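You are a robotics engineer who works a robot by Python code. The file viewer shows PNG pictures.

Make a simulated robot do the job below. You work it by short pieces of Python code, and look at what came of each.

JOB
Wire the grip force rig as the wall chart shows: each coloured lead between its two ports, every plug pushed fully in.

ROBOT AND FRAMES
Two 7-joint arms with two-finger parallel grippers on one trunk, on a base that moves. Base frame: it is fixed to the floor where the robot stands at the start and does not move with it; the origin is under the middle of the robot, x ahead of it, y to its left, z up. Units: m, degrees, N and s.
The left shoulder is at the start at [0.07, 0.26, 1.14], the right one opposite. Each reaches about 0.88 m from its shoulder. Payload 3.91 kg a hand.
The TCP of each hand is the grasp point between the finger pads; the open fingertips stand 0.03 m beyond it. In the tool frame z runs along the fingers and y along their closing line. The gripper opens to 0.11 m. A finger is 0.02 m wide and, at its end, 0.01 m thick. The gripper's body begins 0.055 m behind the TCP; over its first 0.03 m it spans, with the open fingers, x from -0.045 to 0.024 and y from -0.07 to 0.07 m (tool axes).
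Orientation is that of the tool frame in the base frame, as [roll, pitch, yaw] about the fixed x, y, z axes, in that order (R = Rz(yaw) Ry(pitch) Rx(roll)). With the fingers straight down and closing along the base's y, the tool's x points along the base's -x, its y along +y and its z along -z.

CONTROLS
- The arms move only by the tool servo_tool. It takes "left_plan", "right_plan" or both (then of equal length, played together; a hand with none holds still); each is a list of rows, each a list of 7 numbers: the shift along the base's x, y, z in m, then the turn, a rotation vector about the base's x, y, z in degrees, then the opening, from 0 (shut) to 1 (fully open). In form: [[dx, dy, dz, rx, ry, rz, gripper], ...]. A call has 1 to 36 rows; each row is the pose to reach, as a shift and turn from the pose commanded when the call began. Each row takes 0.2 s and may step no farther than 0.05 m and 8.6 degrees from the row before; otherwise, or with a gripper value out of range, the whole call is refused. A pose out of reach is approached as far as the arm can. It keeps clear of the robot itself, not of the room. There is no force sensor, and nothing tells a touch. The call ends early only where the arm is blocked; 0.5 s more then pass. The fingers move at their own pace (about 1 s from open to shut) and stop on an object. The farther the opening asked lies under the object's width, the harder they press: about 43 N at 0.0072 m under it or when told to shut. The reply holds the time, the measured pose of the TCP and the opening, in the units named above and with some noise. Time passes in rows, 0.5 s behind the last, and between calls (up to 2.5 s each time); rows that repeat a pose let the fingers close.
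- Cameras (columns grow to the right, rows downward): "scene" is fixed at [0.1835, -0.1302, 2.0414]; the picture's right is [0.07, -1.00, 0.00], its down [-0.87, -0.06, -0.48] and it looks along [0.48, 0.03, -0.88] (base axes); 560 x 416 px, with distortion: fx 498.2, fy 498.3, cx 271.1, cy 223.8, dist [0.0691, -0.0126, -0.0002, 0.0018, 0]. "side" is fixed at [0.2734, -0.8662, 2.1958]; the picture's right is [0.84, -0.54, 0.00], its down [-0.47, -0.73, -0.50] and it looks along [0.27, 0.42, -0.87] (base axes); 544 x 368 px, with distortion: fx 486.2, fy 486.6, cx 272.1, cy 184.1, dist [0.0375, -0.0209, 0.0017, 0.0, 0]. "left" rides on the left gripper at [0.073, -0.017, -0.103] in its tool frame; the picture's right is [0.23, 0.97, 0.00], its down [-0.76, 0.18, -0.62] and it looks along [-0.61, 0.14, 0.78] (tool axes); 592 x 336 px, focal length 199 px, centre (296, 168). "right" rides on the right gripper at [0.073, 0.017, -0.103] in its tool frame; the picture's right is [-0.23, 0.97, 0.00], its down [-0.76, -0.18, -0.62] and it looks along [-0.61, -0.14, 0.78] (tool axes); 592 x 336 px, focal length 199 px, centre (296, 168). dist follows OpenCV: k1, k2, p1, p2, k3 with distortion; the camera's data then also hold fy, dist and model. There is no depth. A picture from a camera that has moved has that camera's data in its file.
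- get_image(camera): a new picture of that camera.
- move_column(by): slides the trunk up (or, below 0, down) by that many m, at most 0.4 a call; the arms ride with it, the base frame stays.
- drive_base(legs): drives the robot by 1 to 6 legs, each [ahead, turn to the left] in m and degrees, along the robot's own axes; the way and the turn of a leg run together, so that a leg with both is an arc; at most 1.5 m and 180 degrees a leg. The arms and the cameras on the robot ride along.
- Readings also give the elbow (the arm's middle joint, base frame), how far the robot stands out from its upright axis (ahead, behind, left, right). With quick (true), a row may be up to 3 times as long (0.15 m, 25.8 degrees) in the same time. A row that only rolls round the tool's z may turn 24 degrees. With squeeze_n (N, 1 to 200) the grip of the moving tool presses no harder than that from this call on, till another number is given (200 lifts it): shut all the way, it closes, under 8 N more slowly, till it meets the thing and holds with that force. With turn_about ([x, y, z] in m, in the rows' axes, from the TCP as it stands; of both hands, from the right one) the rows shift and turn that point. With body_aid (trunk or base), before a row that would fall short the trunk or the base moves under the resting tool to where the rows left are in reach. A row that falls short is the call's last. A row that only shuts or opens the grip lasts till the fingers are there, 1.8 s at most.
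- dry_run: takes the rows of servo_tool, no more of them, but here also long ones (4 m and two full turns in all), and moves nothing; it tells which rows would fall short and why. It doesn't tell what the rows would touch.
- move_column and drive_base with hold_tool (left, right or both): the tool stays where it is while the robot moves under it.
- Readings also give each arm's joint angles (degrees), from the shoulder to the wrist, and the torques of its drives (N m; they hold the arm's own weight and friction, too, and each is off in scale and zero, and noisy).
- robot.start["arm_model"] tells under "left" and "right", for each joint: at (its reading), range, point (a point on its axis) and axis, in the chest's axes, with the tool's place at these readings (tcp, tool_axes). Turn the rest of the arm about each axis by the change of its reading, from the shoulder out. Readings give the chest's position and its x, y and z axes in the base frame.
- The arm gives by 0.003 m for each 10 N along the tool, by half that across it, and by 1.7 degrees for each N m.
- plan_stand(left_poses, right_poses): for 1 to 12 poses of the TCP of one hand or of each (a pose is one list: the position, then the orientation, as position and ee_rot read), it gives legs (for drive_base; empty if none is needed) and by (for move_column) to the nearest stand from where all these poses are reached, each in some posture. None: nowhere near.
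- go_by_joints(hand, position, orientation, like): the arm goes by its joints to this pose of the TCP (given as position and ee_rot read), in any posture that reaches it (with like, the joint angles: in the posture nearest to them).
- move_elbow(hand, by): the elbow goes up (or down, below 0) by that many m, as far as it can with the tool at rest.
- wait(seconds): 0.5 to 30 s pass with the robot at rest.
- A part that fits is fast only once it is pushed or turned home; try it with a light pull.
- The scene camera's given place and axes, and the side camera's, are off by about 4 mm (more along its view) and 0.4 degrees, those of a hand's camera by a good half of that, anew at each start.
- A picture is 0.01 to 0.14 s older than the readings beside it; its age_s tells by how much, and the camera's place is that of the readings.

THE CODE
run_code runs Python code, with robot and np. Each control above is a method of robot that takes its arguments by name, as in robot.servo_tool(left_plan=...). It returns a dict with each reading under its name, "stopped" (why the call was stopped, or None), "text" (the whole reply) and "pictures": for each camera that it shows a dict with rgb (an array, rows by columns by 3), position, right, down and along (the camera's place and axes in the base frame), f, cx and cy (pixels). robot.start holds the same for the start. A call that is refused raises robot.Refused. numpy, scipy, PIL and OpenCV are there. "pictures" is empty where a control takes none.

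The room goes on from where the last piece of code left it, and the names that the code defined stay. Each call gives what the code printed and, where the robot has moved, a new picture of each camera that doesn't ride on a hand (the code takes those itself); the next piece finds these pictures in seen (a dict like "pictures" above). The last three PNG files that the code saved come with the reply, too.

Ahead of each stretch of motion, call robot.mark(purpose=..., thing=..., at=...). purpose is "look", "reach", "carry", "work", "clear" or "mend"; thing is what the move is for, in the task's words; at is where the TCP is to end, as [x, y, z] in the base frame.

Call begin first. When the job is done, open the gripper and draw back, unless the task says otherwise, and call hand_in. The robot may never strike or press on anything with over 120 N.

Request:
begin()

```text
The code runs in /workdir/runs/start0.
time_s: 0.0
left_position: [0.3036, 0.0898, 1.1746]
left_ee_rot: [-179.9, 0.0, -179.9]
left_grip_width: 0.1098
left_joint angles: [145.3, 18.5, -88.5, 126.3, -66.7, 52.3, -149.7]
left_joint torques: [11.91, 1.52, 5.11, -6.29, 0.07, 0.03, -0.02]
left_elbow: [0.2805, 0.3525, 1.4426]
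right_position: [0.3446, -0.1766, 1.133]
right_ee_rot: [179.9, 0.0, 180.0]
right_grip_width: 0.1098
right_joint angles: [132.3, 30.4, -83.1, 132.3, -83.6, 45.8, -163.0]
right_joint torques: [13.3, -2.15, 5.19, -4.91, -0.09, 0.09, 0.02]
right_elbow: [0.3209, -0.4231, 1.3722]
trunk travel left (down, up): [-0.65, 0.29]
robot x, y, heading: [0.0011, -0.0005, -0.1]
stands out: [0.397, 0.284, 0.414, 0.491]
chest position: [0.0012, -0.0001, 1.1395]
chest axes: [[1.0, 0.0, -0.0001], [0.0, 1.0, 0.0], [0.0001, 0.0, 1.0]]
at 0 s; pictures: scene, side
```

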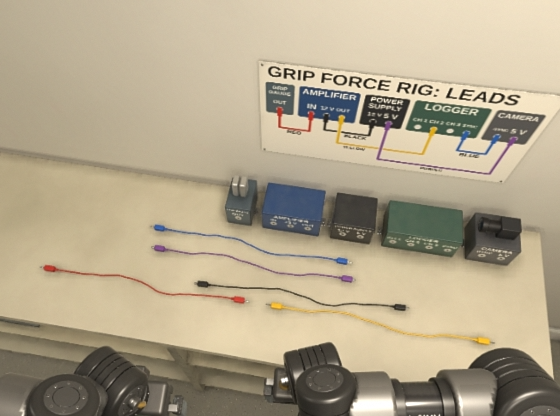

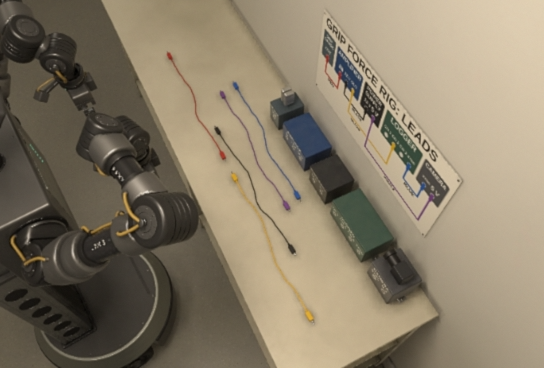

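```python
import cv2, json
from PIL import Image
print(robot.start.keys())
print(robot.start["arm_model"])
S=robot.start["pictures"]
for k,v in S.items():
    print(k,{a:b for a,b in v.items() if a!='rgb'})
def save(name,rgb,scale=1,box=None):
    im=Image.fromarray(np.asarray(rgb).astype(np.uint8))
    if box: im=im.crop(box)
    im=im.resize((int(im.width*scale),int(im.height*scale)),Image.LANCZOS)
    im.save(name)
save('a.png',S['scene']['rgb'],4,(240,50,560,280))
L=robot.get_image(camera='left'); R=robot.get_image(camera='right')
print(L['text'])
save('l.png',L['pictures']['left']['rgb'],2); save('r.png',R['pictures']['right']['rgb'],2)
```

```text
dict_keys(['stopped', 'text', 'time_s', 'left_position', 'left_ee_rot', 'left_grip_width', 'left_joint angles', 'left_joint torques', 'left_elbow', 'right_position', 'right_ee_rot', 'right_grip_width', 'right_joint angles', 'right_joint torques', 'right_elbow', 'trunk travel left (down, up)', 'robot x, y, heading', 'stands out', 'chest position', 'chest axes', 'pictures', 'arm_model'])
{'left': {'at': [145.32, 18.45, -88.5, 126.35, -66.69, 52.26, -149.7], 'range': [[-66.0, 170.0], [-23.0, 147.0], [-147.0, 147.0], [2.0, 144.0], [-84.0, 84.0], [-115.0, 115.0], [-172.0, 172.0]], 'point': [[0.0699, 0.1878, 0.0001], [0.0699, 0.2602, 0.0001], [0.1311, 0.2961, 0.0886], [0.279, 0.3506, 0.3038], [0.2508, 0.1203, 0.2725], [0.3037, 0.0893, 0.2251], [0.3037, 0.0892, 0.1701]], 'axis': [[0.0, -1.0, 0.0], [-0.8224, 0.0, 0.5689], [-0.5396, -0.3166, -0.7801], [0.8268, -0.0249, -0.5619], [-0.5286, 0.307, -0.7914], [0.5037, 0.8639, -0.0012], [-0.0002, 0.0015, 1.0]], 'slides': [False, False, False, False, False, False, False], 'tcp': [0.3038, 0.089, 0.0351], 'tool_axes': [[-1.0, -0.001, -0.0002], [-0.001, 1.0, -0.0015], [0.0002, -0.0015, -1.0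]]}, 'right': {'at': [132.35, 30.35, -83.05, 132.3, -83.65, 45.75, -162.97], 'range': [[-66.0, 170.0], [-23.0, 147.0], [-147.0, 147.0], [2.0, 144.0], [-84.0, 84.0], [-115.0, 115.0], [-172.0, 172.0]], 'point': [[0.0699, -0.1877, 0.0001], [0.0699, -0.2601, 0.0001], [0.1422, -0.3175, 0.0661], [0.3201, -0.4247, 0.2333], [0.2908, -0.1925, 0.2381], [0.344, -0.1761, 0.1842], [0.3441, -0.176, 0.1292]], 'axis': [[0.0, -1.0, 0.0], [0.6737, 0.0, -0.739], [0.6377, -0.5053, 0.5814], [-0.7139, -0.1044, 0.6924], [0.6663, 0.2027, 0.7176], [-0.2929, 0.9561, 0.0019], [0.0012, 0.0023, -1.0]], 'slides': [False, False, False, False, False, False, False], 'tcp': [0.3442, -0.1757, -0.0058], 'tool_axes': [[-1.0, -0.0001, -0.0012], [-0.0001, 1.0, 0.0023], [0.0012, 0.0023, -1.0]]}}
scene {'position': array([ 0.1835, -0.1302,  2.0414]), 'right': array([ 0.0719, -0.9974,  0.    ]), 'down': array([-0.8737, -0.063 , -0.4823]), 'along': array([ 0.4811,  0.0347, -0.876 ]), 'f': 498.2, 'cx': 271.1, 'cy': 223.8, 'fy': 498.3, 'dist': array([ 0.0691, -0.0126, -0.0002,  0.0018,  0.    ]), 'model': 'radial', 'age_s': 0.057}
right {'position': array([ 0.2703, -0.1606,  1.2361]), 'right': array([0.2279, 0.9737, 0.0021]), 'down': array([ 0.7618, -0.1797,  0.6223]), 'along': array([ 0.6063, -0.1403, -0.7827]), 'f': 199.1, 'cx': 296.0, 'cy': 168.0, 'age_s': 0.036}
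left {'position': array([0.2318, 0.0721, 1.2779]), 'right': array([-0.2269,  0.9739, -0.0027]), 'down': array([0.761 , 0.179 , 0.6235]), 'along': array([ 0.6077,  0.1395, -0.7818]), 'f': 199.1, 'cx': 296.0, 'cy': 168.0, 'age_s': 0.051}
side {'position': array([ 0.2734, -0.8662,  2.1958]), 'right': array([ 0.8411, -0.5409,  0.    ]), 'down': array([-0.4693, -0.7298, -0.4971]), 'along': array([ 0.2689,  0.4181, -0.8677]), 'f': 486.2, 'cx': 272.1, 'cy': 184.1, 'fy': 486.6, 'dist': array([ 0.0375, -0.0209,  0.0017,  0.    ,  0.    ]), 'model': 'radial', 'age_s': 0.065}
taken
at 0 s; pictures: a.png, l.png, r.png
```

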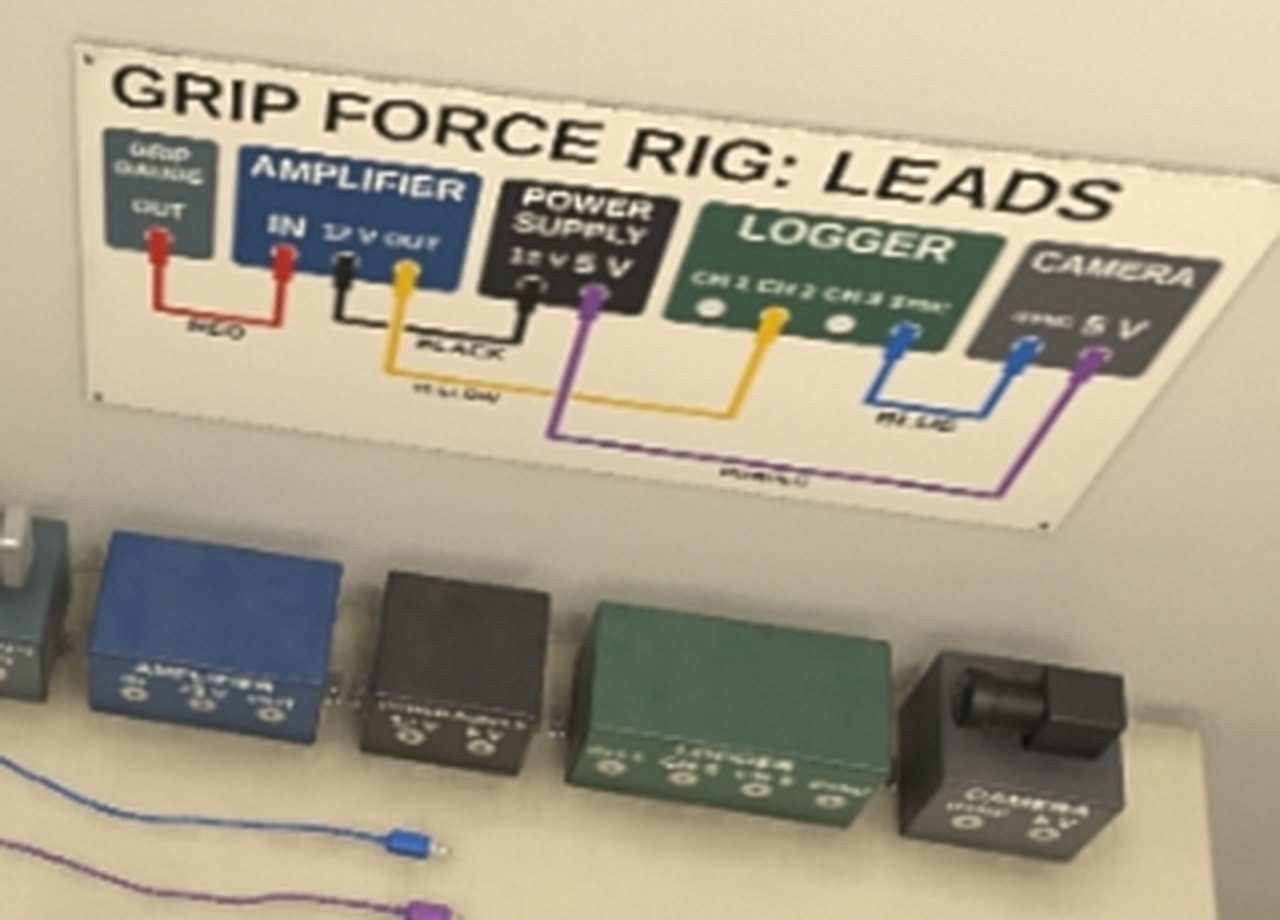

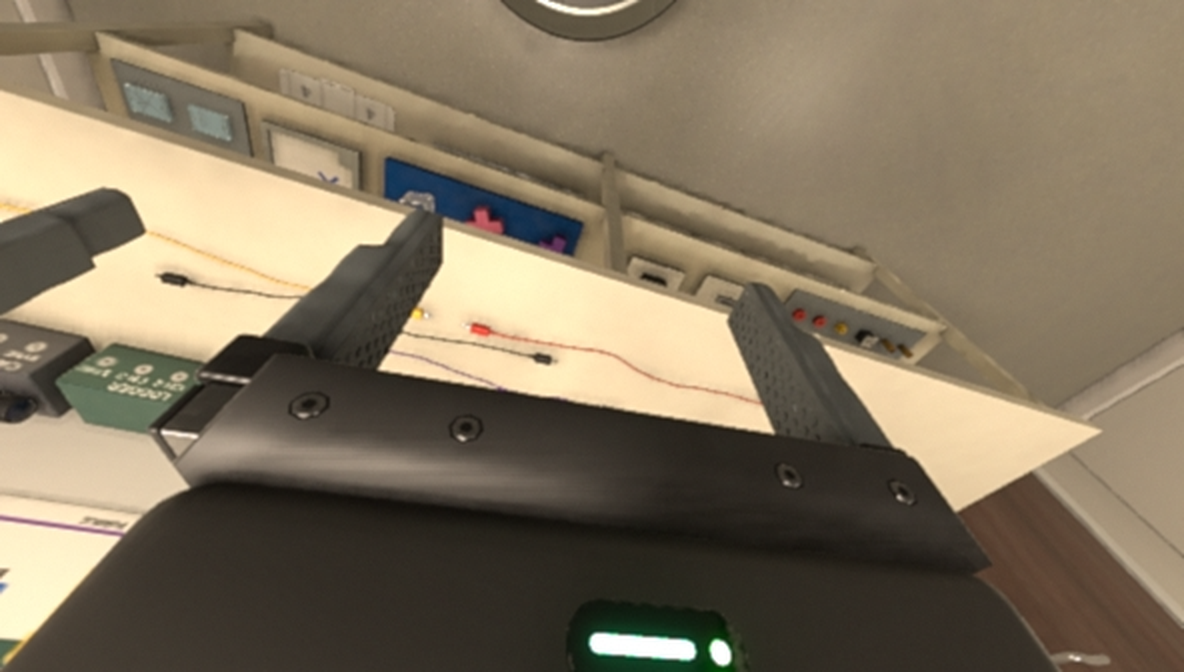

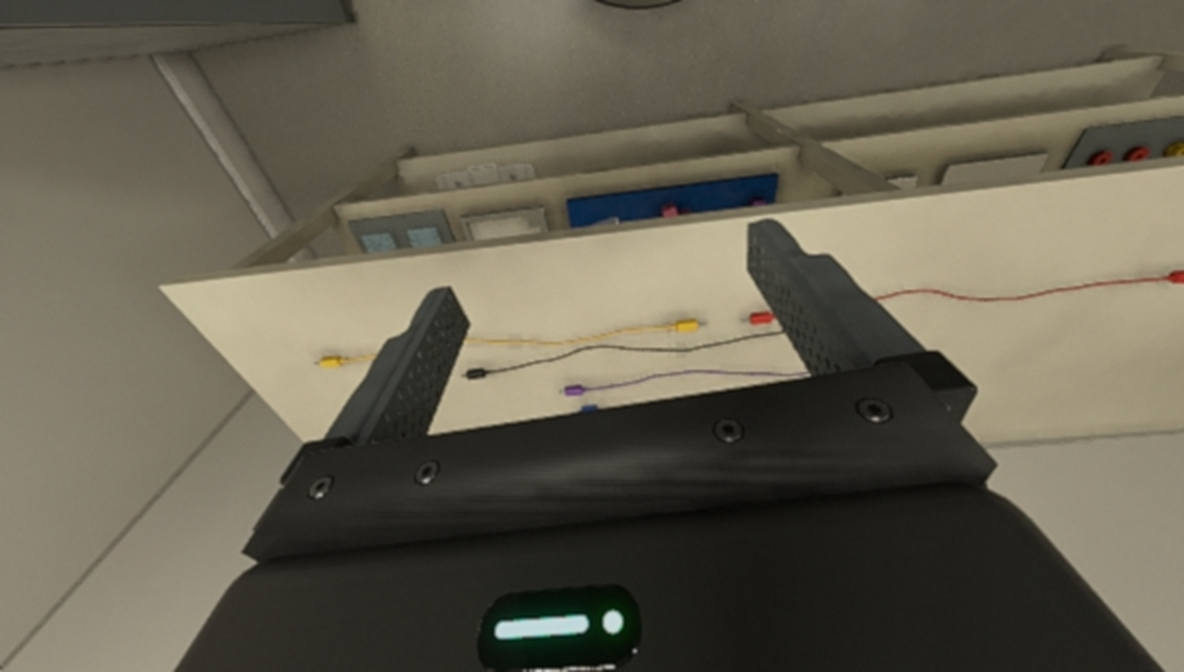

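```python
def avg(cam,n=12):
    ims=[];p=None
    for i in range(n):
        r=robot.get_image(camera=cam); p=r['pictures'][cam]; ims.append(p['rgb'].astype(np.float32))
    p=dict(p); p['rgb']=np.mean(ims,0); p['t']=r.get('time_s'); return p
sc=avg('scene'); sd=avg('side')
print(sc['t'],sd['t'])
save('a.png',sc['rgb'],6,(210,160,390,260))
save('b.png',sc['rgb'],6,(370,180,550,280))
save('c.png',sd['rgb'],4,(150,40,450,340))
```

```text
None None
at 0 s; pictures: a.png, b.png, c.png
```

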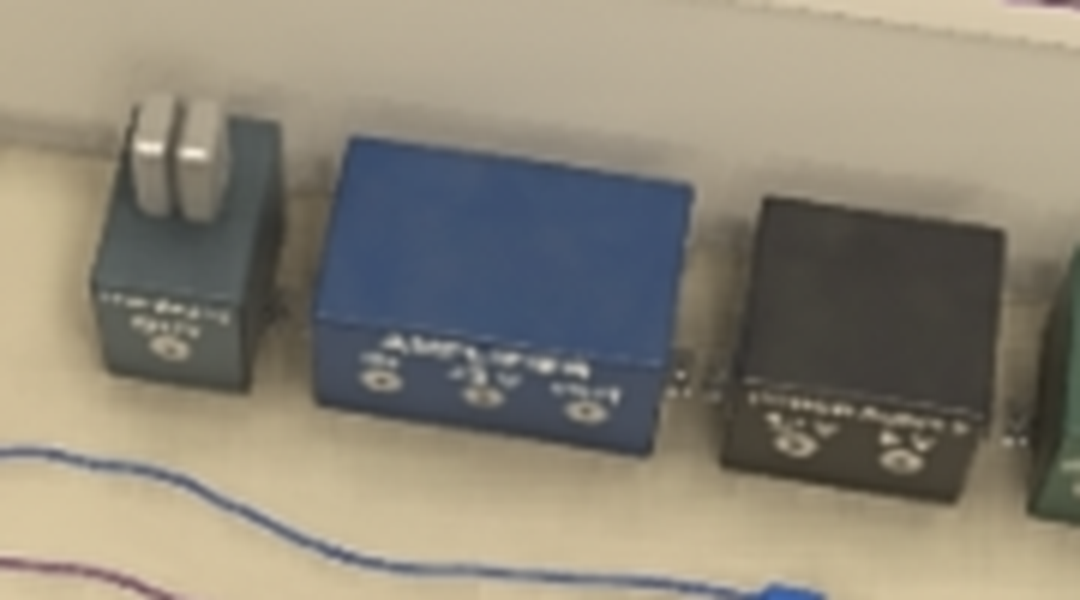

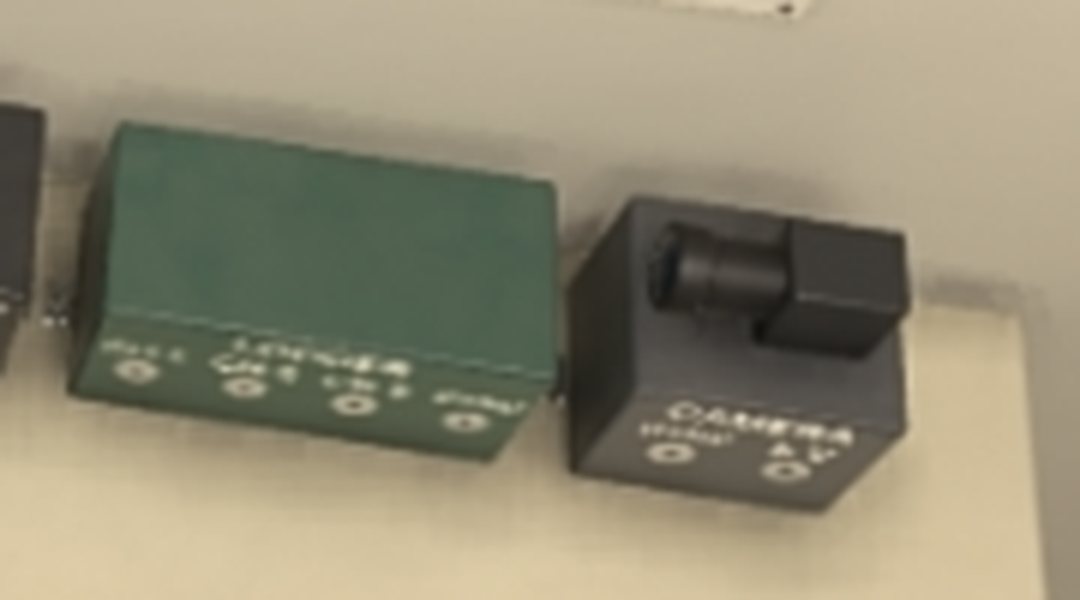

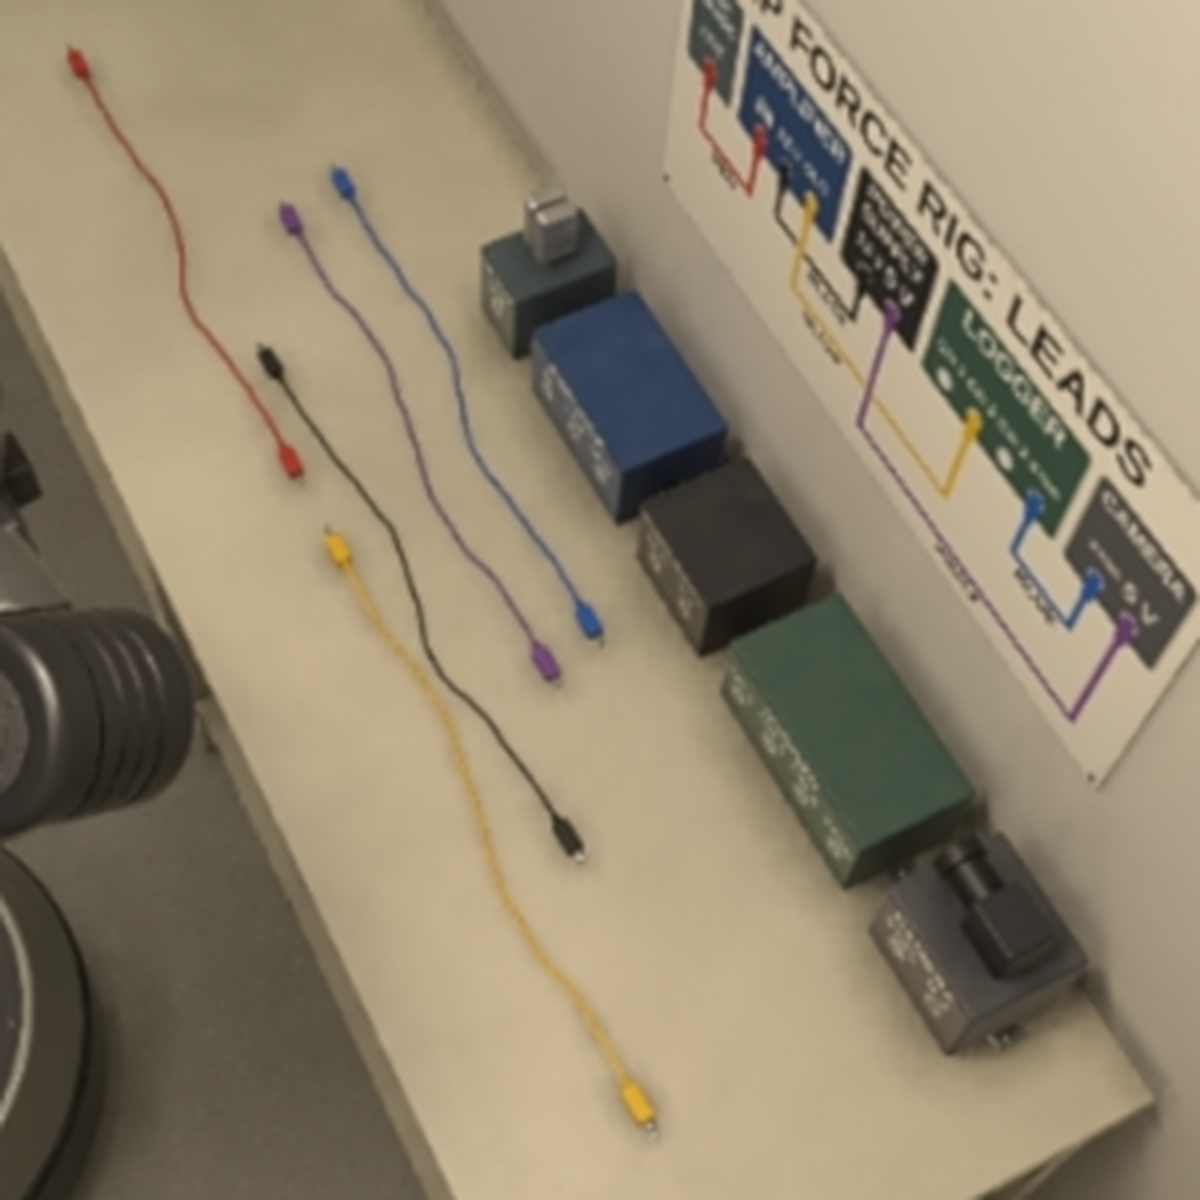

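```python
from scipy.spatial.transform import Rotation as Rot
from scipy.optimize import least_squares
np.set_printoptions(precision=4,suppress=True,linewidth=160)
def Kof(c): return np.array([[c['f'],0,c['cx']],[0,c.get('fy',c['f']),c['cy']],[0,0,1.]])
def Rof(c): return np.array([c['right'],c['down'],c['along']],float)
def ray(c,uv):
    d=np.asarray(c.get('dist',np.zeros(5)),float)
    p=cv2.undistortPoints(np.array([[uv]],float),Kof(c),d)[0,0]
    v=Rof(c).T@np.array([p[0],p[1],1.]); return np.array(c['position'],float),v/np.linalg.norm(v)
def proj(c,P):
    P=np.atleast_2d(P).astype(float); q=(P-np.array(c['position']))@Rof(c).T
    d=np.asarray(c.get('dist',np.zeros(5)),float)
    u,_=cv2.projectPoints(q,np.zeros(3),np.zeros(3),Kof(c),d); return u[:,0,:].squeeze()
def tri(obs):
    A=np.zeros((3,3));b=np.zeros(3);rs=[]
    for c,uv in obs:
        o,v=ray(c,uv);M=np.eye(3)-np.outer(v,v);A+=M;b+=M@o;rs.append((o,M))
    p=np.linalg.solve(A,b); return p,[round(float(np.linalg.norm(M@(p-o))),4) for o,M in rs]
def onz(c,uv,z):
    o,v=ray(c,uv); return o+v*(z-o[2])/v[2]
def onplane(c,uv,p0,n):
    o,v=ray(c,uv); return o+v*((np.array(p0)-o)@n)/(v@n)
def blob(c,uv,r=9):
    im=c['rgb'].astype(np.float32); x,y=int(uv[0]),int(uv[1])
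    w=im[y-r:y+r+1,x-r:x+r+1]; bg=np.median(w.reshape(-1,3),0)
    d=np.linalg.norm(w-bg,axis=2); m=(d>0.55*d.max()).astype(np.uint8)
    m=cv2.morphologyEx(m,cv2.MORPH_OPEN,np.ones((3,3),np.uint8))
    ys,xs=np.nonzero(m); ww=d[ys,xs]
    return np.array([x-r+np.average(xs,weights=ww),y-r+np.average(ys,weights=ww)])
pl={'redL':((50,268),(169,56)),'redR':((238,300),(222,155)),'bluL':((160,228),(236,86)),'bluR':((342,261),(297,195)),
'purL':((160,248),(223,95)),'purR':((347,278),(286,205)),'blkL':((203,284),(218,130)),'blkR':((400,307),(292,249)),'yelL':((276,306),(234,177)),'yelR':((484,341),(309,315))}
PL={}
for k,(a,b) in pl.items():
    a=blob(sc,a);b=blob(sd,b);p,e=tri([(sc,a),(sd,b)]);PL[k]=p;print(k,a,b,p,e)
A=lambda x,y:(210+x/6-.5,160+y/6-.5); B=lambda x,y:(370+x/6-.5,180+y/6-.5); C=lambda x,y:(150+x/4-.5,40+y/4-.5)
cs={'amp FLT':(A(314,316),C(531,333)),'amp FRT':(A(668,364),C(620,472)),'amp FRB':(A(651,455),C(619,522)),'amp BRT':(A(694,186),C(725,425)),'amp BLT':(A(350,137),C(635,291)),
'ps FRB':(A(957,502),C(702,653)),'ps FRT':(A(987,416),C(707,610)),'log FRB':(B(490,463),C(846,886)),'log FRT':(B(548,376),C(863,850)),'log BRT':(B(555,184),C(975,793)),
'cam FRB':(B(824,513),C(948,1051)),'cam FRT':(B(905,432),C(972,1018)),'g FRB':(A(248,393),C(516,357)),'g FLT':(A(92,278),C(480,246)),'tab':(B(1020,315),C(1152,1102))}
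for k,(a,b) in cs.items(): print(k,*tri([(sc,a),(sd,b)]))
save('a.png',sc['rgb'],4,(30,210,280,320));save('b.png',sc['rgb'],4,(260,240,510,360))
```

```text
redL [ 50.0378 268.3543] [169.1847  55.9937] [0.6784 0.4926 0.8138] [0.0025, 0.0025]
redR [237.8872 299.3929] [222.0639 155.0364] [ 0.6237 -0.0128  0.816 ] [0.0038, 0.0038]
bluL [159.5993 227.8041] [235.5271  86.0286] [0.818  0.2267 0.814 ] [0.004, 0.004]
bluR [341.3723 260.7406] [296.6364 194.9912] [ 0.7491 -0.2786  0.8212] [0.005, 0.005]
purL [159.5948 248.3472] [222.4579  95.1144] [0.7558 0.2157 0.8131] [0.0037, 0.0037]
purR [346.0509 278.5759] [285.8436 205.2877] [ 0.699  -0.2909  0.8208] [0.0046, 0.0046]
blkL [202.443  283.6363] [217.3885 130.6731] [0.6606 0.0846 0.8154] [0.0038, 0.0038]
blkR [399.3251 307.0027] [291.1417 248.4691] [ 0.6299 -0.4238  0.8257] [0.0044, 0.0044]
yelL [276.5335 306.1492] [234.3489 177.8136] [ 0.6124 -0.1136  0.8176] [0.0035, 0.0035]
Traceback (most recent call last):
  File "code3", line 35, in <module>
    a=blob(sc,a);b=blob(sd,b);p,e=tri([(sc,a),(sd,b)]);PL[k]=p;print(k,a,b,p,e)
  File "code3", line 30, in blob
    return np.array([x-r+np.average(xs,weights=ww),y-r+np.average(ys,weights=ww)])
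                         ~~~~~~~~~~^^^^^^^^^^^^^^^
ZeroDivisionError: Weights sum to zero, can't be normalized
at 0 s; pictures: none, as the robot has not moved
```

```python
p,e=tri([(sc,(483.5,340.5)),(sd,(309.2,315.0))]);PL['yelR']=p;print(p,e)
A=lambda x,y:(210+x/6-.5,160+y/6-.5); B=lambda x,y:(370+x/6-.5,180+y/6-.5); C=lambda x,y:(150+x/4-.5,40+y/4-.5)
cs={'amp FLT':(A(314,316),C(531,333)),'amp FRT':(A(668,364),C(620,472)),'amp FRB':(A(651,455),C(619,522)),'amp BRT':(A(694,186),C(725,425)),'amp BLT':(A(350,137),C(635,291)),
'ps FRB':(A(957,502),C(702,653)),'ps FRT':(A(987,416),C(707,610)),'log FRB':(B(490,463),C(846,886)),'log FRT':(B(548,376),C(863,850)),'log BRT':(B(555,184),C(975,793)),
'cam FRB':(B(824,513),C(948,1051)),'cam FRT':(B(905,432),C(972,1018)),'g FRB':(A(248,393),C(516,357)),'g FLT':(A(92,278),C(480,246)),'tab':(B(1020,315),C(1152,1102))}
for k,(a,b) in cs.items(): print(k,*tri([(sc,a),(sd,b)]))
hl=avg('left',8);hr=avg('right',8)
save('a.png',sc['rgb'],5,(30,210,280,320));save('b.png',sc['rgb'],5,(260,240,510,360))
im=np.vstack([hl['rgb'][110:230,0:300],hr['rgb'][110:230,140:440]]);save('c.png',im,4)
```

```text
[ 0.5595 -0.618   0.8314] [0.0037, 0.0037]
amp FLT [ 0.8367 -0.0596  0.8996] [0.0064, 0.0064]
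amp FRT [ 0.8192 -0.2152  0.9058] [0.0073, 0.0073]
amp FRB [ 0.8225 -0.2142  0.8206] [0.004, 0.004]
amp BRT [ 0.9138 -0.2243  0.9053] [0.0055, 0.0055]
amp BLT [ 0.9355 -0.0679  0.8953] [0.0056, 0.0056]
ps FRB [ 0.8069 -0.3524  0.8245] [0.0038, 0.0038]
ps FRT [ 0.8051 -0.3524  0.9027] [0.0073, 0.0073]
log FRB [ 0.7831 -0.5683  0.8228] [0.0039, 0.0039]
log FRT [ 0.7848 -0.5691  0.8993] [0.0068, 0.0068]
log BRT [ 0.8763 -0.5795  0.9061] [0.0062, 0.0062]
cam FRB [ 0.7659 -0.7057  0.8291] [0.0045, 0.0045]
cam FRT [ 0.7663 -0.706   0.9083] [0.0052, 0.0052]
g FRB [ 0.8425 -0.0265  0.8199] [0.0035, 0.0035]
g FLT [0.8497 0.0404 0.8998] [0.0057, 0.0057]
tab [ 0.8691 -0.8084  0.8244] [0.0086, 0.0086]
at 0 s; pictures: a.png, b.png, c.png
```

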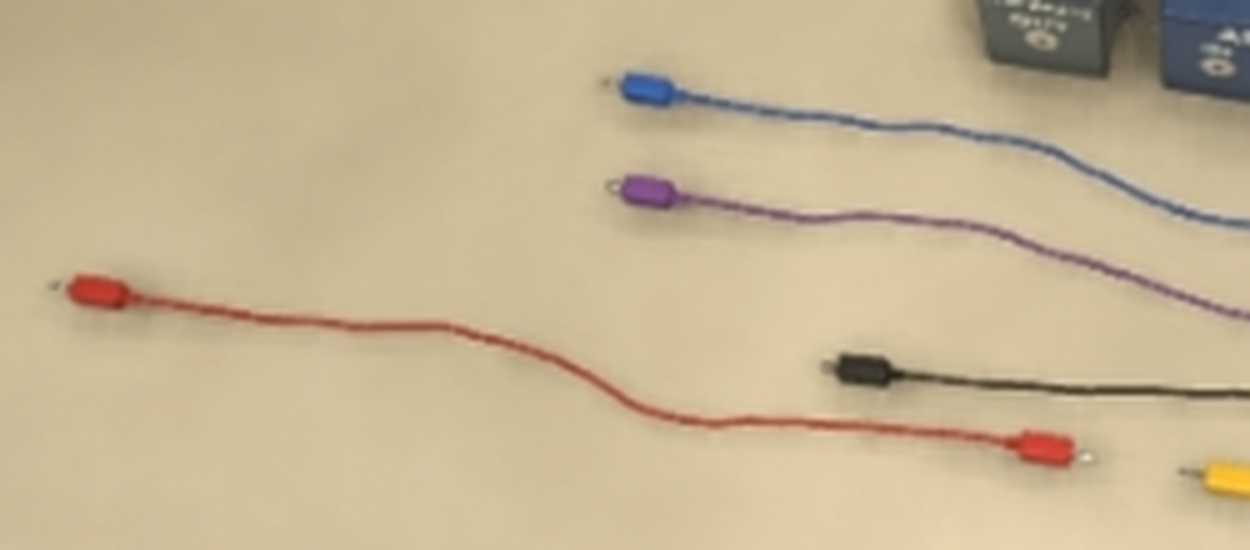

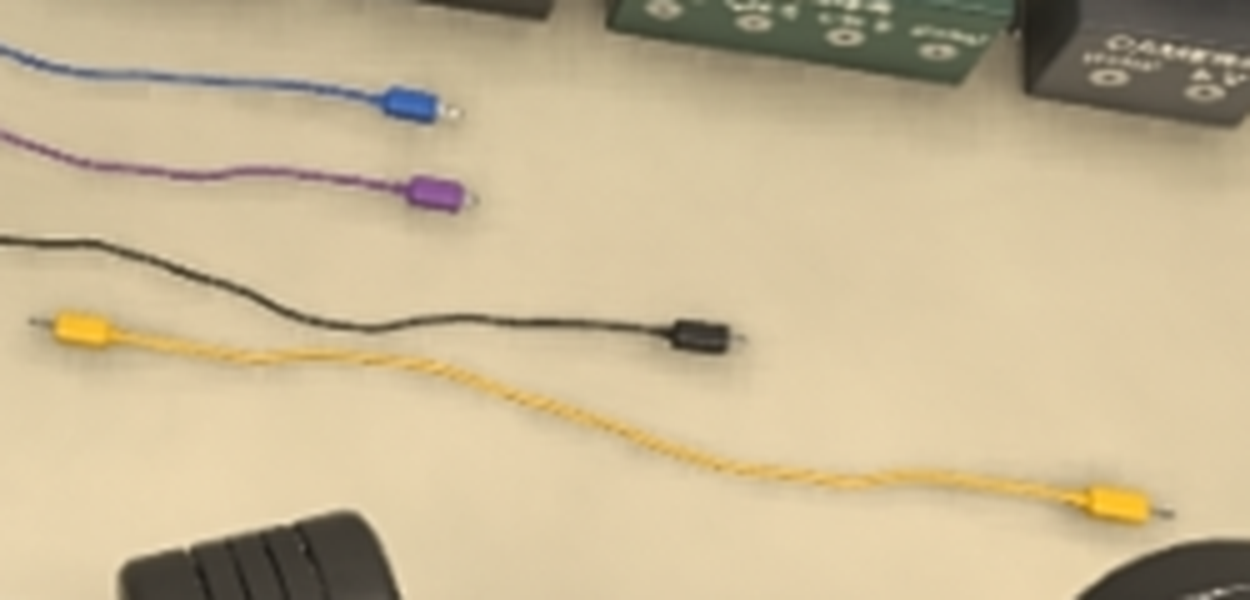

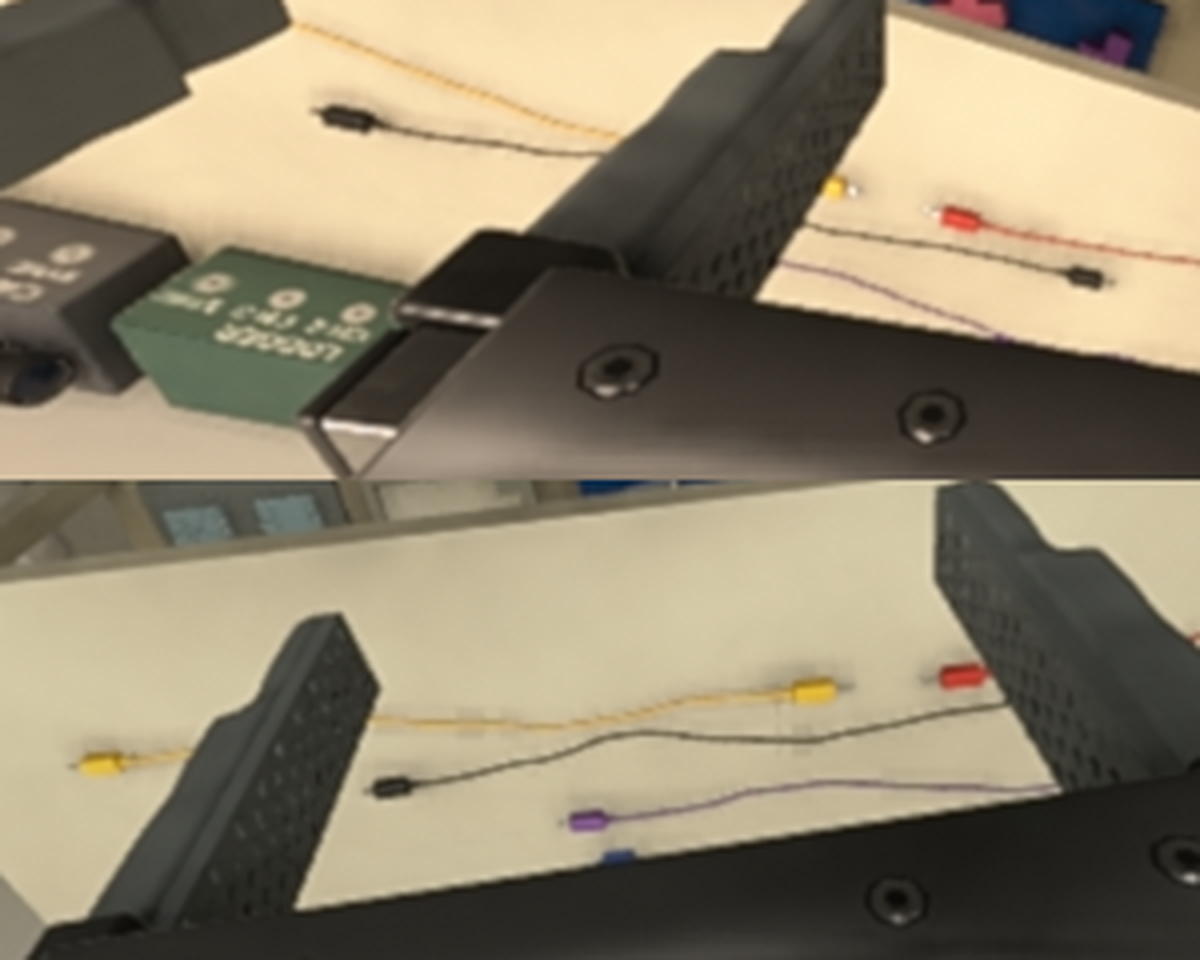

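```python
def fitblob(c,uv,r=8):
    im=c['rgb'].astype(np.float32); x,y=int(round(uv[0])),int(round(uv[1]))
    w=im[max(y-r,0):y+r+1,x-r:x+r+1]; bg=np.median(w.reshape(-1,3),0)
    col=im[y,x]; dv=col-bg
    a=((w-bg)@dv)/(dv@dv); a=cv2.resize(np.clip(a,0,1.0),None,fx=4,fy=4,interpolation=cv2.INTER_CUBIC)
    m=(a>0.55).astype(np.uint8); m=cv2.morphologyEx(m,cv2.MORPH_OPEN,cv2.getStructuringElement(cv2.MORPH_ELLIPSE,(13,13)))
    n,lab=cv2.connectedComponents(m); l=lab[4*r+2,4*r+2]
    ys,xs=np.nonzero(lab==l); return np.array([x-r+(xs.mean()+.5)/4-.5,y-r+(ys.mean()+.5)/4-.5])
OBS=[]
for k,(a,b) in pl.items():
    a2=fitblob(sc,a);b2=fitblob(sd,b);print(k,a2,b2)
    OBS+= [('scene',sc,k,a2,.3),('side',sd,k,b2,.3)]
HL=lambda x,y:(x/4-.5,110+y/4-.5); HR=lambda x,y:(140+x/4-.5,110+(y-480)/4-.5)
for k,uv in {'blkR':HL(347,118),'redR':HL(961,218),'blkL':HL(1085,277),'logSYNC':HL(210,284),'logCH3':HL(287,298),'logCH2':HL(360,313),'camSYNC':HL(70,253)}.items(): OBS.append(('left',hl,k,uv,.5))
for k,uv in {'yelR':HR(102,764),'blkR':HR(392,787),'purR':HR(588,821),'yelL':HR(814,691),'redR':HR(962,676)}.items(): OBS.append(('right',hr,k,uv,.5))
OBS.append(('right',hr,'redL',(589.5,138),1.5))
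ports={'gOUT':A(170,348),'ampIN':A(381,379),'amp12':A(483,395),'ampOUT':A(586,411),'ps12':A(796,443),'ps5':A(902,461),'logCH1':B(137,370),'logCH2':B(244,386),'logCH3':B(353,404),'logSYNC':B(465,421),'camSYNC':B(670,452),'cam5':B(785,470)}
for k in ['logSYNC','logCH3','logCH2','camSYNC']: OBS.append(('scene',sc,k,ports[k],.3))
for k,(a,b) in cs.items():
    OBS+=[('scene',sc,k,a,1.),('side',sd,k,b,1.)]
CAMS=['scene','side','left','right']
def adj(c,d):
    c=dict(c);R0=Rof(c);R1=Rot.from_rotvec(d[:3]).as_matrix()@R0
    c['position']=np.array(c['position'])+R0.T@d[3:];c['right'],c['down'],c['along']=R1;return c
def bundle(OBS):
    names=sorted(set(o[2] for o in OBS));X0=[tri([(o[1],o[3]) for o in OBS if o[2]==n])[0] for n in names]
    x0=np.concatenate([np.zeros(24),[0.82],np.ravel(X0)])
    def res(x):
        D={c:x[6*i:6*i+6] for i,c in enumerate(CAMS)};P=dict(zip(names,x[25:].reshape(-1,3)));r=[]
        for cn,c,n,uv,s in OBS: r+=list((proj(adj(c,D[cn]),P[n])-np.array(uv))/s)
        for cn in CAMS:
            f=1 if cn in('scene','side') else .55
            r+=list(D[cn][:3]/np.radians(.35*f))+list(D[cn][3:]/(np.array([.003,.003,.005])*f))
        for n in pl: r.append((P[n][2]-x[24])/.0005)
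        return np.array(r)
    s=least_squares(res,x0,x_scale=.001,loss='soft_l1');x=s.x
    return {c:x[6*i:6*i+6] for i,c in enumerate(CAMS)},dict(zip(names,x[25:].reshape(-1,3))),x[24],s
D,P,zp,s=bundle(OBS)
print(s.cost,zp,np.sqrt(np.diag(np.linalg.inv(s.jac.T@s.jac)))[24:28])
for c in CAMS: print(c,np.degrees(D[c][:3]),D[c][3:])
for n in P: print(n,P[n])
```

```text
redL [ 49.8682 268.2203] [169.2467  56.013 ]
redR [238.1308 299.3915] [222.2217 155.0502]
bluL [159.435  227.7442] [235.4253  85.8285]
bluR [341.1615 260.5967] [296.7139 194.9452]
purL [160.0002 248.3875] [222.394   94.9367]
purR [346.1548 278.4673] [285.9733 205.4124]
blkL [202.733 283.842] [217.4194 130.7107]
blkR [399.1613 307.0104] [291.2136 248.5211]
yelL [276.6674 305.6707] [234.2666 177.5273]
yelR [482.2915 340.4824] [308.6027 315.0422]
8.401649868355676 0.8054860566493979 [0.004  0.007  0.0038 0.0089]
scene [ 0.3048  0.1049 -0.311 ] [0.0001 0.0015 0.0073]
side [ 0.0379 -0.0867  0.0945] [ 0.0003 -0.0001 -0.0054]
left [ 0.0423 -0.0238 -0.0092] [-0.0001  0.0003  0.001 ]
right [-0.006  -0.1105 -0.0076] [ 0.0002 -0.     -0.0014]
amp BLT [ 0.9382 -0.065   0.8836]
amp BRT [ 0.917  -0.222   0.8916]
amp FLT [ 0.8389 -0.0564  0.8882]
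amp FRB [ 0.8251 -0.2115  0.8055]
amp FRT [ 0.822  -0.2124  0.8924]
blkL [0.6607 0.0879 0.8055]
blkR [ 0.6321 -0.4221  0.8055]
bluL [0.8189 0.2307 0.8055]
bluR [ 0.7518 -0.2756  0.8054]
cam FRB [ 0.7704 -0.7081  0.8061]
cam FRT [ 0.7707 -0.7084  0.8869]
camSYNC [ 0.7794 -0.6338  0.8358]
g FLT [0.8516 0.0436 0.8897]
g FRB [ 0.8444 -0.023   0.8073]
log BRT [ 0.8814 -0.5802  0.8868]
log FRB [ 0.787  -0.5687  0.8022]
log FRT [ 0.789  -0.5694  0.8799]
logCH2 [ 0.8    -0.4542  0.8343]
logCH3 [ 0.7937 -0.5007  0.8355]
logSYNC [ 0.7877 -0.5475  0.8376]
ps FRB [ 0.8099 -0.3506  0.8073]
ps FRT [ 0.8084 -0.3504  0.8871]
purL [0.7558 0.2182 0.8055]
purR [ 0.701  -0.2888  0.8054]
redL [0.6793 0.4975 0.8055]
redR [ 0.624  -0.01    0.8054]
tab [ 0.8761 -0.813   0.7987]
yelL [ 0.6136 -0.1096  0.8055]
yelR [ 0.5612 -0.6173  0.8056]
at 0 s; pictures: none, as the robot has not moved
```

```python
scA=adj(sc,D['scene']);sdA=adj(sd,D['side']);hrA=adj(hr,D['right']);hlA=adj(hl,D['left'])
zt=0.799
print('edge r',[onz(hrA,uv,zt) for uv in [(80,143),(300,116),(590,87)]])
print('edge l',[onz(hlA,uv,zt) for uv in [(10,48),(200,105),(550,215)]])
print('edge sc',[onz(scA,uv,zt) for uv in [(5,316),(260,371)]])
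print('base rim',onz(hlA,(295,20),0.25),onz(hlA,(295,20),0.1),onz(hrA,(318,4),.25),onz(hrA,(318,4),.1))
print('legs',onz(hlA,(305,78),0),onz(hrA,(367,51),0),onz(hrA,(203,74),0))
pts=np.array([P[k][:2] for k in ['amp FLT','amp FRB','amp FRT','cam FRB','cam FRT','camSYNC','g FLT','g FRB','log FRB','log FRT','logCH2','logCH3','logSYNC','ps FRB','ps FRT']])
co=np.polyfit(pts[:,1],pts[:,0],1);print(co,np.degrees(np.arctan(co[0])),pts[:,0]-np.polyval(co,pts[:,1]))
nrm=np.array([1,-co[0],0]);nrm/=np.linalg.norm(nrm);p0=np.array([co[1],0,0])
PORT={k:onplane(scA,uv,p0,nrm) for k,uv in ports.items()}
for k in PORT: print(k,PORT[k])
print('gauge post',tri([(scA,A(198,152)),(sdA,C(533,222))]),'cam top',tri([(scA,B(905,312)),(sdA,C(1012,958))]))
AM=robot.start['arm_model']
def fk(side,q,full=False):
    m=AM[side];R=np.eye(3);t=np.zeros(3);pts=[];axs=[]
    for i in range(7):
        a=np.array(m['axis'][i]);a=a/np.linalg.norm(a);p=np.array(m['point'][i])
        pts.append(R@p+t);axs.append(R@a)
        Ri=Rot.from_rotvec(a*np.radians(q[i]-m['at'][i])).as_matrix()
        t=R@(p-Ri@p)+t;R=R@Ri
    T=np.array(m['tool_axes']).T
    if full: return R@np.array(m['tcp'])+t,R@T,np.array(pts),np.array(axs)
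    return R@np.array(m['tcp'])+t,R@T
def Rtool(yaw,tilt):
    # yaw: heading of the hand's forward (-x tool) direction, tilt: fingers lean forward
    return Rot.from_euler('z',yaw,degrees=True).as_matrix()@Rot.from_euler('y',-tilt,degrees=True).as_matrix()@np.diag([-1.,1,-1])
print(Rtool(0,30))
def ik(side,p,R,q0,it=80,center=0.0):
    lo,hi=np.array(AM[side]['range']).T;q=np.array(q0,float)
    for i in range(it):
        t,Rr,pts,axs=fk(side,q,True)
        e=np.r_[p-t,0.3*Rot.from_matrix(R@Rr.T).as_rotvec()]
        J=np.vstack([np.cross(axs,t-pts).T,0.3*axs.T])
        u=(2*q-lo-hi)/(hi-lo);w=1/(1+20*np.abs(u)**10)
        Jp=(w[:,None]*J.T)@np.linalg.inv(J@(w[:,None]*J.T)+1e-4*np.eye(6))
        dq=Jp@e+(np.eye(7)-Jp@J)@(-center*u**5)*(i<it-15)
        dq*=min(1,0.3/max(np.abs(dq).max(),1e-9));q=np.clip(q+np.degrees(dq),lo,hi)
    t,Rr=fk(side,q);err=np.linalg.norm(p-t)+0.3*Rot.from_matrix(R@Rr.T).magnitude()
    return q,err,np.min(np.minimum(q-lo,hi-q))
```

```text
edge r [array([ 0.4037, -0.7543,  0.799 ]), array([ 0.4606, -0.1936,  0.799 ]), array([0.5381, 0.4236, 0.799 ])]
edge l [array([ 0.4298, -0.4941,  0.799 ]), array([ 0.466 , -0.1167,  0.799 ]), array([0.6066, 1.1419, 0.799 ])]
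edge sc [array([0.5464, 0.5747, 0.799 ]), array([ 0.4492, -0.0799,  0.799 ])]
base rim [0.2689 0.0741 0.25  ] [0.2742 0.0744 0.1   ] [ 0.2726 -0.0708  0.25  ] [ 0.2731 -0.0572  0.1   ]
legs [0.5378 0.1962 0.    ] [0.5281 0.1791 0.    ] [ 0.4312 -0.7436  0.    ]
[0.1054 0.8463] 6.01738044889668 [-0.0015  0.0011 -0.0019 -0.0013 -0.0009 -0.0001  0.0006  0.0005  0.0006  0.0026  0.0016  0.0002 -0.0009  0.0005 -0.001 ]
gOUT [0.8476 0.0118 0.8387]
ampIN [ 0.8373 -0.0859  0.8396]
amp12 [ 0.8324 -0.1326  0.8391]
ampOUT [ 0.8274 -0.1795  0.8387]
ps12 [ 0.8174 -0.2741  0.8385]
ps5 [ 0.8125 -0.3215  0.8366]
logCH1 [ 0.8034 -0.4071  0.8371]
logCH2 [ 0.7985 -0.4534  0.8372]
logCH3 [ 0.7936 -0.5005  0.8358]
logSYNC [ 0.7886 -0.5481  0.8358]
camSYNC [ 0.7795 -0.6337  0.8357]
cam5 [ 0.7745 -0.6812  0.8352]
gauge post (array([ 0.8731, -0.0059,  0.9594]), [0.0034, 0.0034]) cam top (array([ 0.8043, -0.6961,  0.929 ]), [0.0006, 0.0006])
[[-0.866  0.     0.5  ]
 [ 0.     1.     0.   ]
 [-0.5    0.    -0.866]]
at 0 s; pictures: none, as the robot has not moved
```

```python
rng=np.random.default_rng(0)
def tochest(p,R,base,h=1.14):
    Rb=Rot.from_euler('z',base[2],degrees=True).as_matrix()
    return Rb.T@(p-np.array([base[0],base[1],h])),Rb.T@R
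def sols(side,pp,yaw,tilt,base,h=1.14,n=8):
    R=Rtool(yaw,tilt);p=np.array(pp)-0.02*R[:,2];pc,Rc=tochest(p,R,base,h)
    lo,hi=np.array(AM[side]['range']).T;out=[]
    for i in range(n):
        q0=np.array(AM[side]['at']) if i==0 else rng.uniform(lo,hi)*.7+.15*(lo+hi)
        q,e,m=ik(side,pc,Rc,q0,it=50,center=.15)
        if e<.002: out.append((round(m),i,np.round(q).astype(int).tolist()))
    return out
import time;t0=time.time()
base=(0.12,-0.1,-6)
for tilt in (0,25):
  for side,pp,yaw in [('right',(0.78,-0.55,.837),-6),('right',(0.82,-0.1,.837),-6),('right',(0.75,-0.15,.807),84),('right',(0.75,-0.28,.807),-96),('left',(0.8,-0.32,.837),-6),('left',(0.83,0.01,.837),-6),('left',(0.66,0.09,.807),84)]:
    o=sols(side,pp,yaw,tilt,base,n=6);print(tilt,side,pp,yaw);[print('    ',x) for x in o]
print(time.time()-t0)
```

```text
0 right (0.78, -0.55, 0.837) -6
0 right (0.82, -0.1, 0.837) -6
0 right (0.75, -0.15, 0.807) 84
0 right (0.75, -0.28, 0.807) -96
     (16, 0, [95, 1, -120, 53, -68, 22, -125])
     (16, 3, [95, 1, -120, 53, -68, 22, -125])
     (16, 5, [95, 1, -120, 53, -68, 22, -125])
0 left (0.8, -0.32, 0.837) -6
0 left (0.83, 0.01, 0.837) -6
     (12, 5, [94, -3, -131, 27, -72, 38, 125])
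0 left (0.66, 0.09, 0.807) 84
     (17, 0, [99, 31, -116, 102, -67, 3, -110])
25 right (0.78, -0.55, 0.837) -6
     (8, 1, [89, -15, 98, 70, 68, -18, -143])
     (22, 3, [88, 41, -95, 72, -62, -12, 119])
     (16, 4, [46, 7, 0, 75, 46, -99, -49])
25 right (0.82, -0.1, 0.837) -6
     (5, 2, [70, -18, -40, 35, -60, -70, 99])
     (5, 3, [69, -18, -39, 35, -59, -71, 98])
     (5, 5, [59, -18, -29, 48, -36, -85, 70])
25 right (0.75, -0.15, 0.807) 84
     (25, 4, [86, 4, -100, 56, -59, 17, 56])
     (25, 5, [86, 4, -100, 56, -59, 17, 57])
25 right (0.75, -0.28, 0.807) -96
25 left (0.8, -0.32, 0.837) -6
25 left (0.83, 0.01, 0.837) -6
     (14, 1, [41, -2, -13, 84, 9, -101, 4])
     (14, 2, [41, -5, -3, 84, -20, -101, 23])
     (15, 3, [88, 21, -95, 75, -69, -20, 141])
25 left (0.66, 0.09, 0.807) 84
     (9, 0, [104, 9, -131, 97, -75, 7, -98])
2.775174856185913
at 0 s; pictures: none, as the robot has not moved
```

```python
st=robot.start
def Rrpy(r): return Rot.from_euler('xyz',r,degrees=True).as_matrix()
Rt=Rrpy(st['left_ee_rot']);pt=np.array(st['left_position'])
def intool(c,uv,pt,Rt,axis,val):
    o,v=ray(c,uv);o=Rt.T@(o-pt);v=Rt.T@v;return o+v*(val-o[axis])/v[axis]
for uv in [(277,355),(907,452),(990,568),(176,462),(150,430),(238,335),(200,375),(890,448),(190,487),(975,577),(1065,672)]:
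    print(uv,intool(hl,(uv[0]/2,uv[1]/2),pt,Rt,0,0.024))
print('tips',intool(hl,(443/2,217/2),pt,Rt,1,-.055),intool(hl,(442/2,262/2),pt,Rt,1,-.055),intool(hl,(745/2,284/2),pt,Rt,1,.055),intool(hl,(727/2,320/2),pt,Rt,1,.055))
print('right wall foot',onz(hrA,(100,30),0),onz(hrA,(148,115),0),onz(hrA,(78,30),0.1))
a6=np.radians(-6.0);U=np.array([np.cos(a6),np.sin(a6),0]);V=np.array([-np.sin(a6),np.cos(a6),0]);Z=np.array([0,0,1.])
def W(u,v,z): return u*U+v*V+z*Z
def uvz(p): return np.array([p@U,p@V,p[2]])
for k in pl: print(k,uvz(P[k]))
for k in PORT: print(k,uvz(PORT[k]))
def best(side,pp,yaw,tilt,base,h):
    R=Rtool(yaw,tilt);p=np.array(pp)-0.025*R[:,2];pc,Rc=tochest(p,R,base,h)
    q,e,m=ik(side,pc,Rc,[45,15,-20,80,-10,-85,25+(-6-yaw)*(1 if side=='right' else -1)],it=60,center=.15)
    el=fk(side,q,True)[2][3]
    return q,e,m,el[2]+h
ops=[('right',(.776,-.196,.807),-96),('right',(.81,-.549,.837),-6),('right',(.75,-.1,.807),84),('right',(.82,-.597,.837),-6),('right',(.82,-.187,.837),-6),('right',(.673,-.354,.807),-96),('right',(.623,-.555,.807),-96),
('left',(.622,.055,.807),-96),('left',(.82,0,.837),-6),('left',(.82,-.092,.837),-6),('left',(.622,-.045,.807),84),('left',(.65,.156,.807),84),('left',(.65,.42,.807),84)]
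for bv,h in [(-.1,1.14),(-.1,1.22),(-.1,1.28)]:
    b=W(.15,bv,0);base=(b[0],b[1],-6);print(base,h)
    for side,pp,yaw in ops:
        q,e,m,ez=best(side,W(*pp),yaw,20,base,h);print('  ',side,pp,yaw,np.round(q).astype(int),round(e,3),round(m),round(ez,2))
```

```text
(277, 355) [ 0.024  -0.054  -0.0596]
(907, 452) [ 0.024   0.0529 -0.0592]
(990, 568) [ 0.024   0.0527 -0.079 ]
(176, 462) [ 0.024  -0.054  -0.0775]
(150, 430) [ 0.024  -0.0592 -0.0741]
(238, 335) [ 0.024  -0.0609 -0.0569]
(200, 375) [ 0.024  -0.0602 -0.0652]
(890, 448) [ 0.024   0.0495 -0.0589]
(190, 487) [ 0.024  -0.0508 -0.0801]
(975, 577) [ 0.024   0.0487 -0.0805]
(1065, 672) [ 0.024   0.0526 -0.0908]
tips [ 0.0095 -0.055   0.0266] [-0.0071 -0.055   0.0252] [0.0093 0.055  0.0246] [-0.0069  0.055   0.0235]
right wall foot [ 0.1224 -1.1484  0.    ] [ 0.5754 -1.2197  0.    ] [ 0.111  -1.1687  0.1   ]
redL [0.6236 0.5658 0.8055]
redR [0.6216 0.0553 0.8054]
bluL [0.7903 0.315  0.8055]
bluR [ 0.7765 -0.1955  0.8054]
purL [0.7289 0.296  0.8055]
purR [ 0.7273 -0.214   0.8054]
blkL [0.6479 0.1565 0.8055]
blkR [ 0.6727 -0.3537  0.8055]
yelL [ 0.6217 -0.0449  0.8055]
yelR [ 0.6227 -0.5552  0.8056]
gOUT [0.8417 0.1003 0.8387]
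ampIN [0.8417 0.0021 0.8396]
amp12 [ 0.8417 -0.0449  0.8391]
ampOUT [ 0.8416 -0.0921  0.8387]
ps12 [ 0.8416 -0.1871  0.8385]
ps5 [ 0.8416 -0.2348  0.8366]
logCH1 [ 0.8416 -0.3209  0.8371]
logCH2 [ 0.8416 -0.3674  0.8372]
logCH3 [ 0.8416 -0.4148  0.8358]
logSYNC [ 0.8415 -0.4627  0.8358]
camSYNC [ 0.8415 -0.5488  0.8357]
cam5 [ 0.8415 -0.5965  0.8352]
(np.float64(0.13872543797847564), np.float64(-0.11513145902697534), -6) 1.14
   right (0.776, -0.196, 0.807) -96 [  51   -9  -31   63    0 -115  115] 0.053 0 0.93
   right (0.81, -0.549, 0.837) -6 [  43    9   21   83    0 -107  -23] 0.0 8 0.89
   right (0.75, -0.1, 0.807) 84 [  41  -20  -11   76   27 -115  -94] 0.001 0 0.89
   right (0.82, -0.597, 0.837) -6 [  46   12   28   74  -10 -103  -20] 0.0 12 0.91
   right (0.82, -0.187, 0.837) -6 [  44   -7  -23   81   11 -106   14] 0.0 9 0.89
   right (0.673, -0.354, 0.807) -96 [  33    9  -23  105    0 -115  105] 0.204 0 0.84
   right (0.623, -0.555, 0.807) -96 [  21   22    2  113    0 -115   80] 0.15 0 0.83
   left (0.622, 0.055, 0.807) -96 [  24  -17   10  117    0 -115  -92] 0.212 0 0.82
   left (0.82, 0, 0.837) -6 [  43   -7  -22   82   10 -107   13] 0.0 8 0.89
   left (0.82, -0.092, 0.837) -6 [  48  -13  -31   72   18 -103   15] 0.0 10 0.91
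   left (0.622, -0.045, 0.807) 84 [  35  -10  -41   99    0 -115  127] 0.251 0 0.85
   left (0.65, 0.156, 0.807) 84 [  31    9  -23  110    0 -115  105] 0.232 0 0.83
   left (0.65, 0.42, 0.807) 84 [  24   25    7  102    0 -115   73] 0.083 0 0.84
(np.float64(0.13872543797847564), np.float64(-0.11513145902697534), -6) 1.22
   right (0.776, -0.196, 0.807) -96 [  48   -9  -39   54   16 -110  106] 0.0 5 0.99
   right (0.81, -0.549, 0.837) -6 [ 39   8  31  75 -31 -96   0] 0.0 19 0.95
   right (0.75, -0.1, 0.807) 84 [  38  -21  -10   65   41 -103 -110] 0.0 2 0.96
   right (0.82, -0.597, 0.837) -6 [ 43  15  32  63 -43 -91   8] 0.0 24 0.97
   right (0.82, -0.187, 0.837) -6 [ 38  -7 -19  75  -7 -95  27] 0.0 16 0.94
   right (0.673, -0.354, 0.807) -96 [  27   10  -25   97    0 -115  108] 0.083 0 0.9
   right (0.623, -0.555, 0.807) -96 [  14   21    1  105    0 -115   84] 0.03 0 0.89
   left (0.622, 0.055, 0.807) -96 [  16  -17   11  109    1 -115  -96] 0.079 0 0.88
   left (0.82, 0, 0.837) -6 [ 38  -6 -18  77  -6 -95  25] 0.0 17 0.94
   left (0.82, -0.092, 0.837) -6 [ 44 -12 -23  64 -28 -91  53] 0.0 11 0.98
   left (0.622, -0.045, 0.807) 84 [  29   -7  -43   90    0 -115  130] 0.126 0 0.91
   left (0.65, 0.156, 0.807) 84 [  24   11  -25  102    0 -115  109] 0.102 0 0.89
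   left (0.65, 0.42, 0.807) 84 [  19   23    6   95    0 -112   76] 0.0 3 0.9
(np.float64(0.13872543797847564), np.float64(-0.11513145902697534), -6) 1.28
   right (0.776, -0.196, 0.807) -96 [ 47 -11 -36  43   9 -99 112] 0.0 12 1.05
   right (0.81, -0.549, 0.837) -6 [ 36  12  26  66 -39 -84  11] 0.0 31 1.0
   right (0.75, -0.1, 0.807) 84 [ 46 -10  -3  41 -70 -74 -11] 0.0 13 1.04
   right (0.82, -0.597, 0.837) -6 [ 40  18  25  56 -38 -79   7] 0.0 36 1.02
   right (0.82, -0.187, 0.837) -6 [ 38  -4 -20  67 -27 -84  48] 0.0 19 1.0
   right (0.673, -0.354, 0.807) -96 [  24   10  -27   90    2 -115  109] 0.0 0 0.95
   right (0.623, -0.555, 0.807) -96 [  11   20   -1   98    1 -109   86] 0.0 6 0.94
   left (0.622, 0.055, 0.807) -96 [  12  -12    3  101   18 -114 -107] 0.0 1 0.93
   left (0.82, 0, 0.837) -6 [ 37  -4 -19  68 -26 -85  45] 0.0 19 1.0
   left (0.82, -0.092, 0.837) -6 [ 48  -8 -33  52 -41 -76  73] 0.0 15 1.05
   left (0.622, -0.045, 0.807) 84 [  27   -6  -45   83    1 -115  131] 0.038 0 0.96
   left (0.65, 0.156, 0.807) 84 [  21   11  -27   95    1 -115  111] 0.014 0 0.94
   left (0.65, 0.42, 0.807) 84 [  16   22    6   88   -2 -103   81] 0.0 12 0.95
at 0 s; pictures: none, as the robot has not moved
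```

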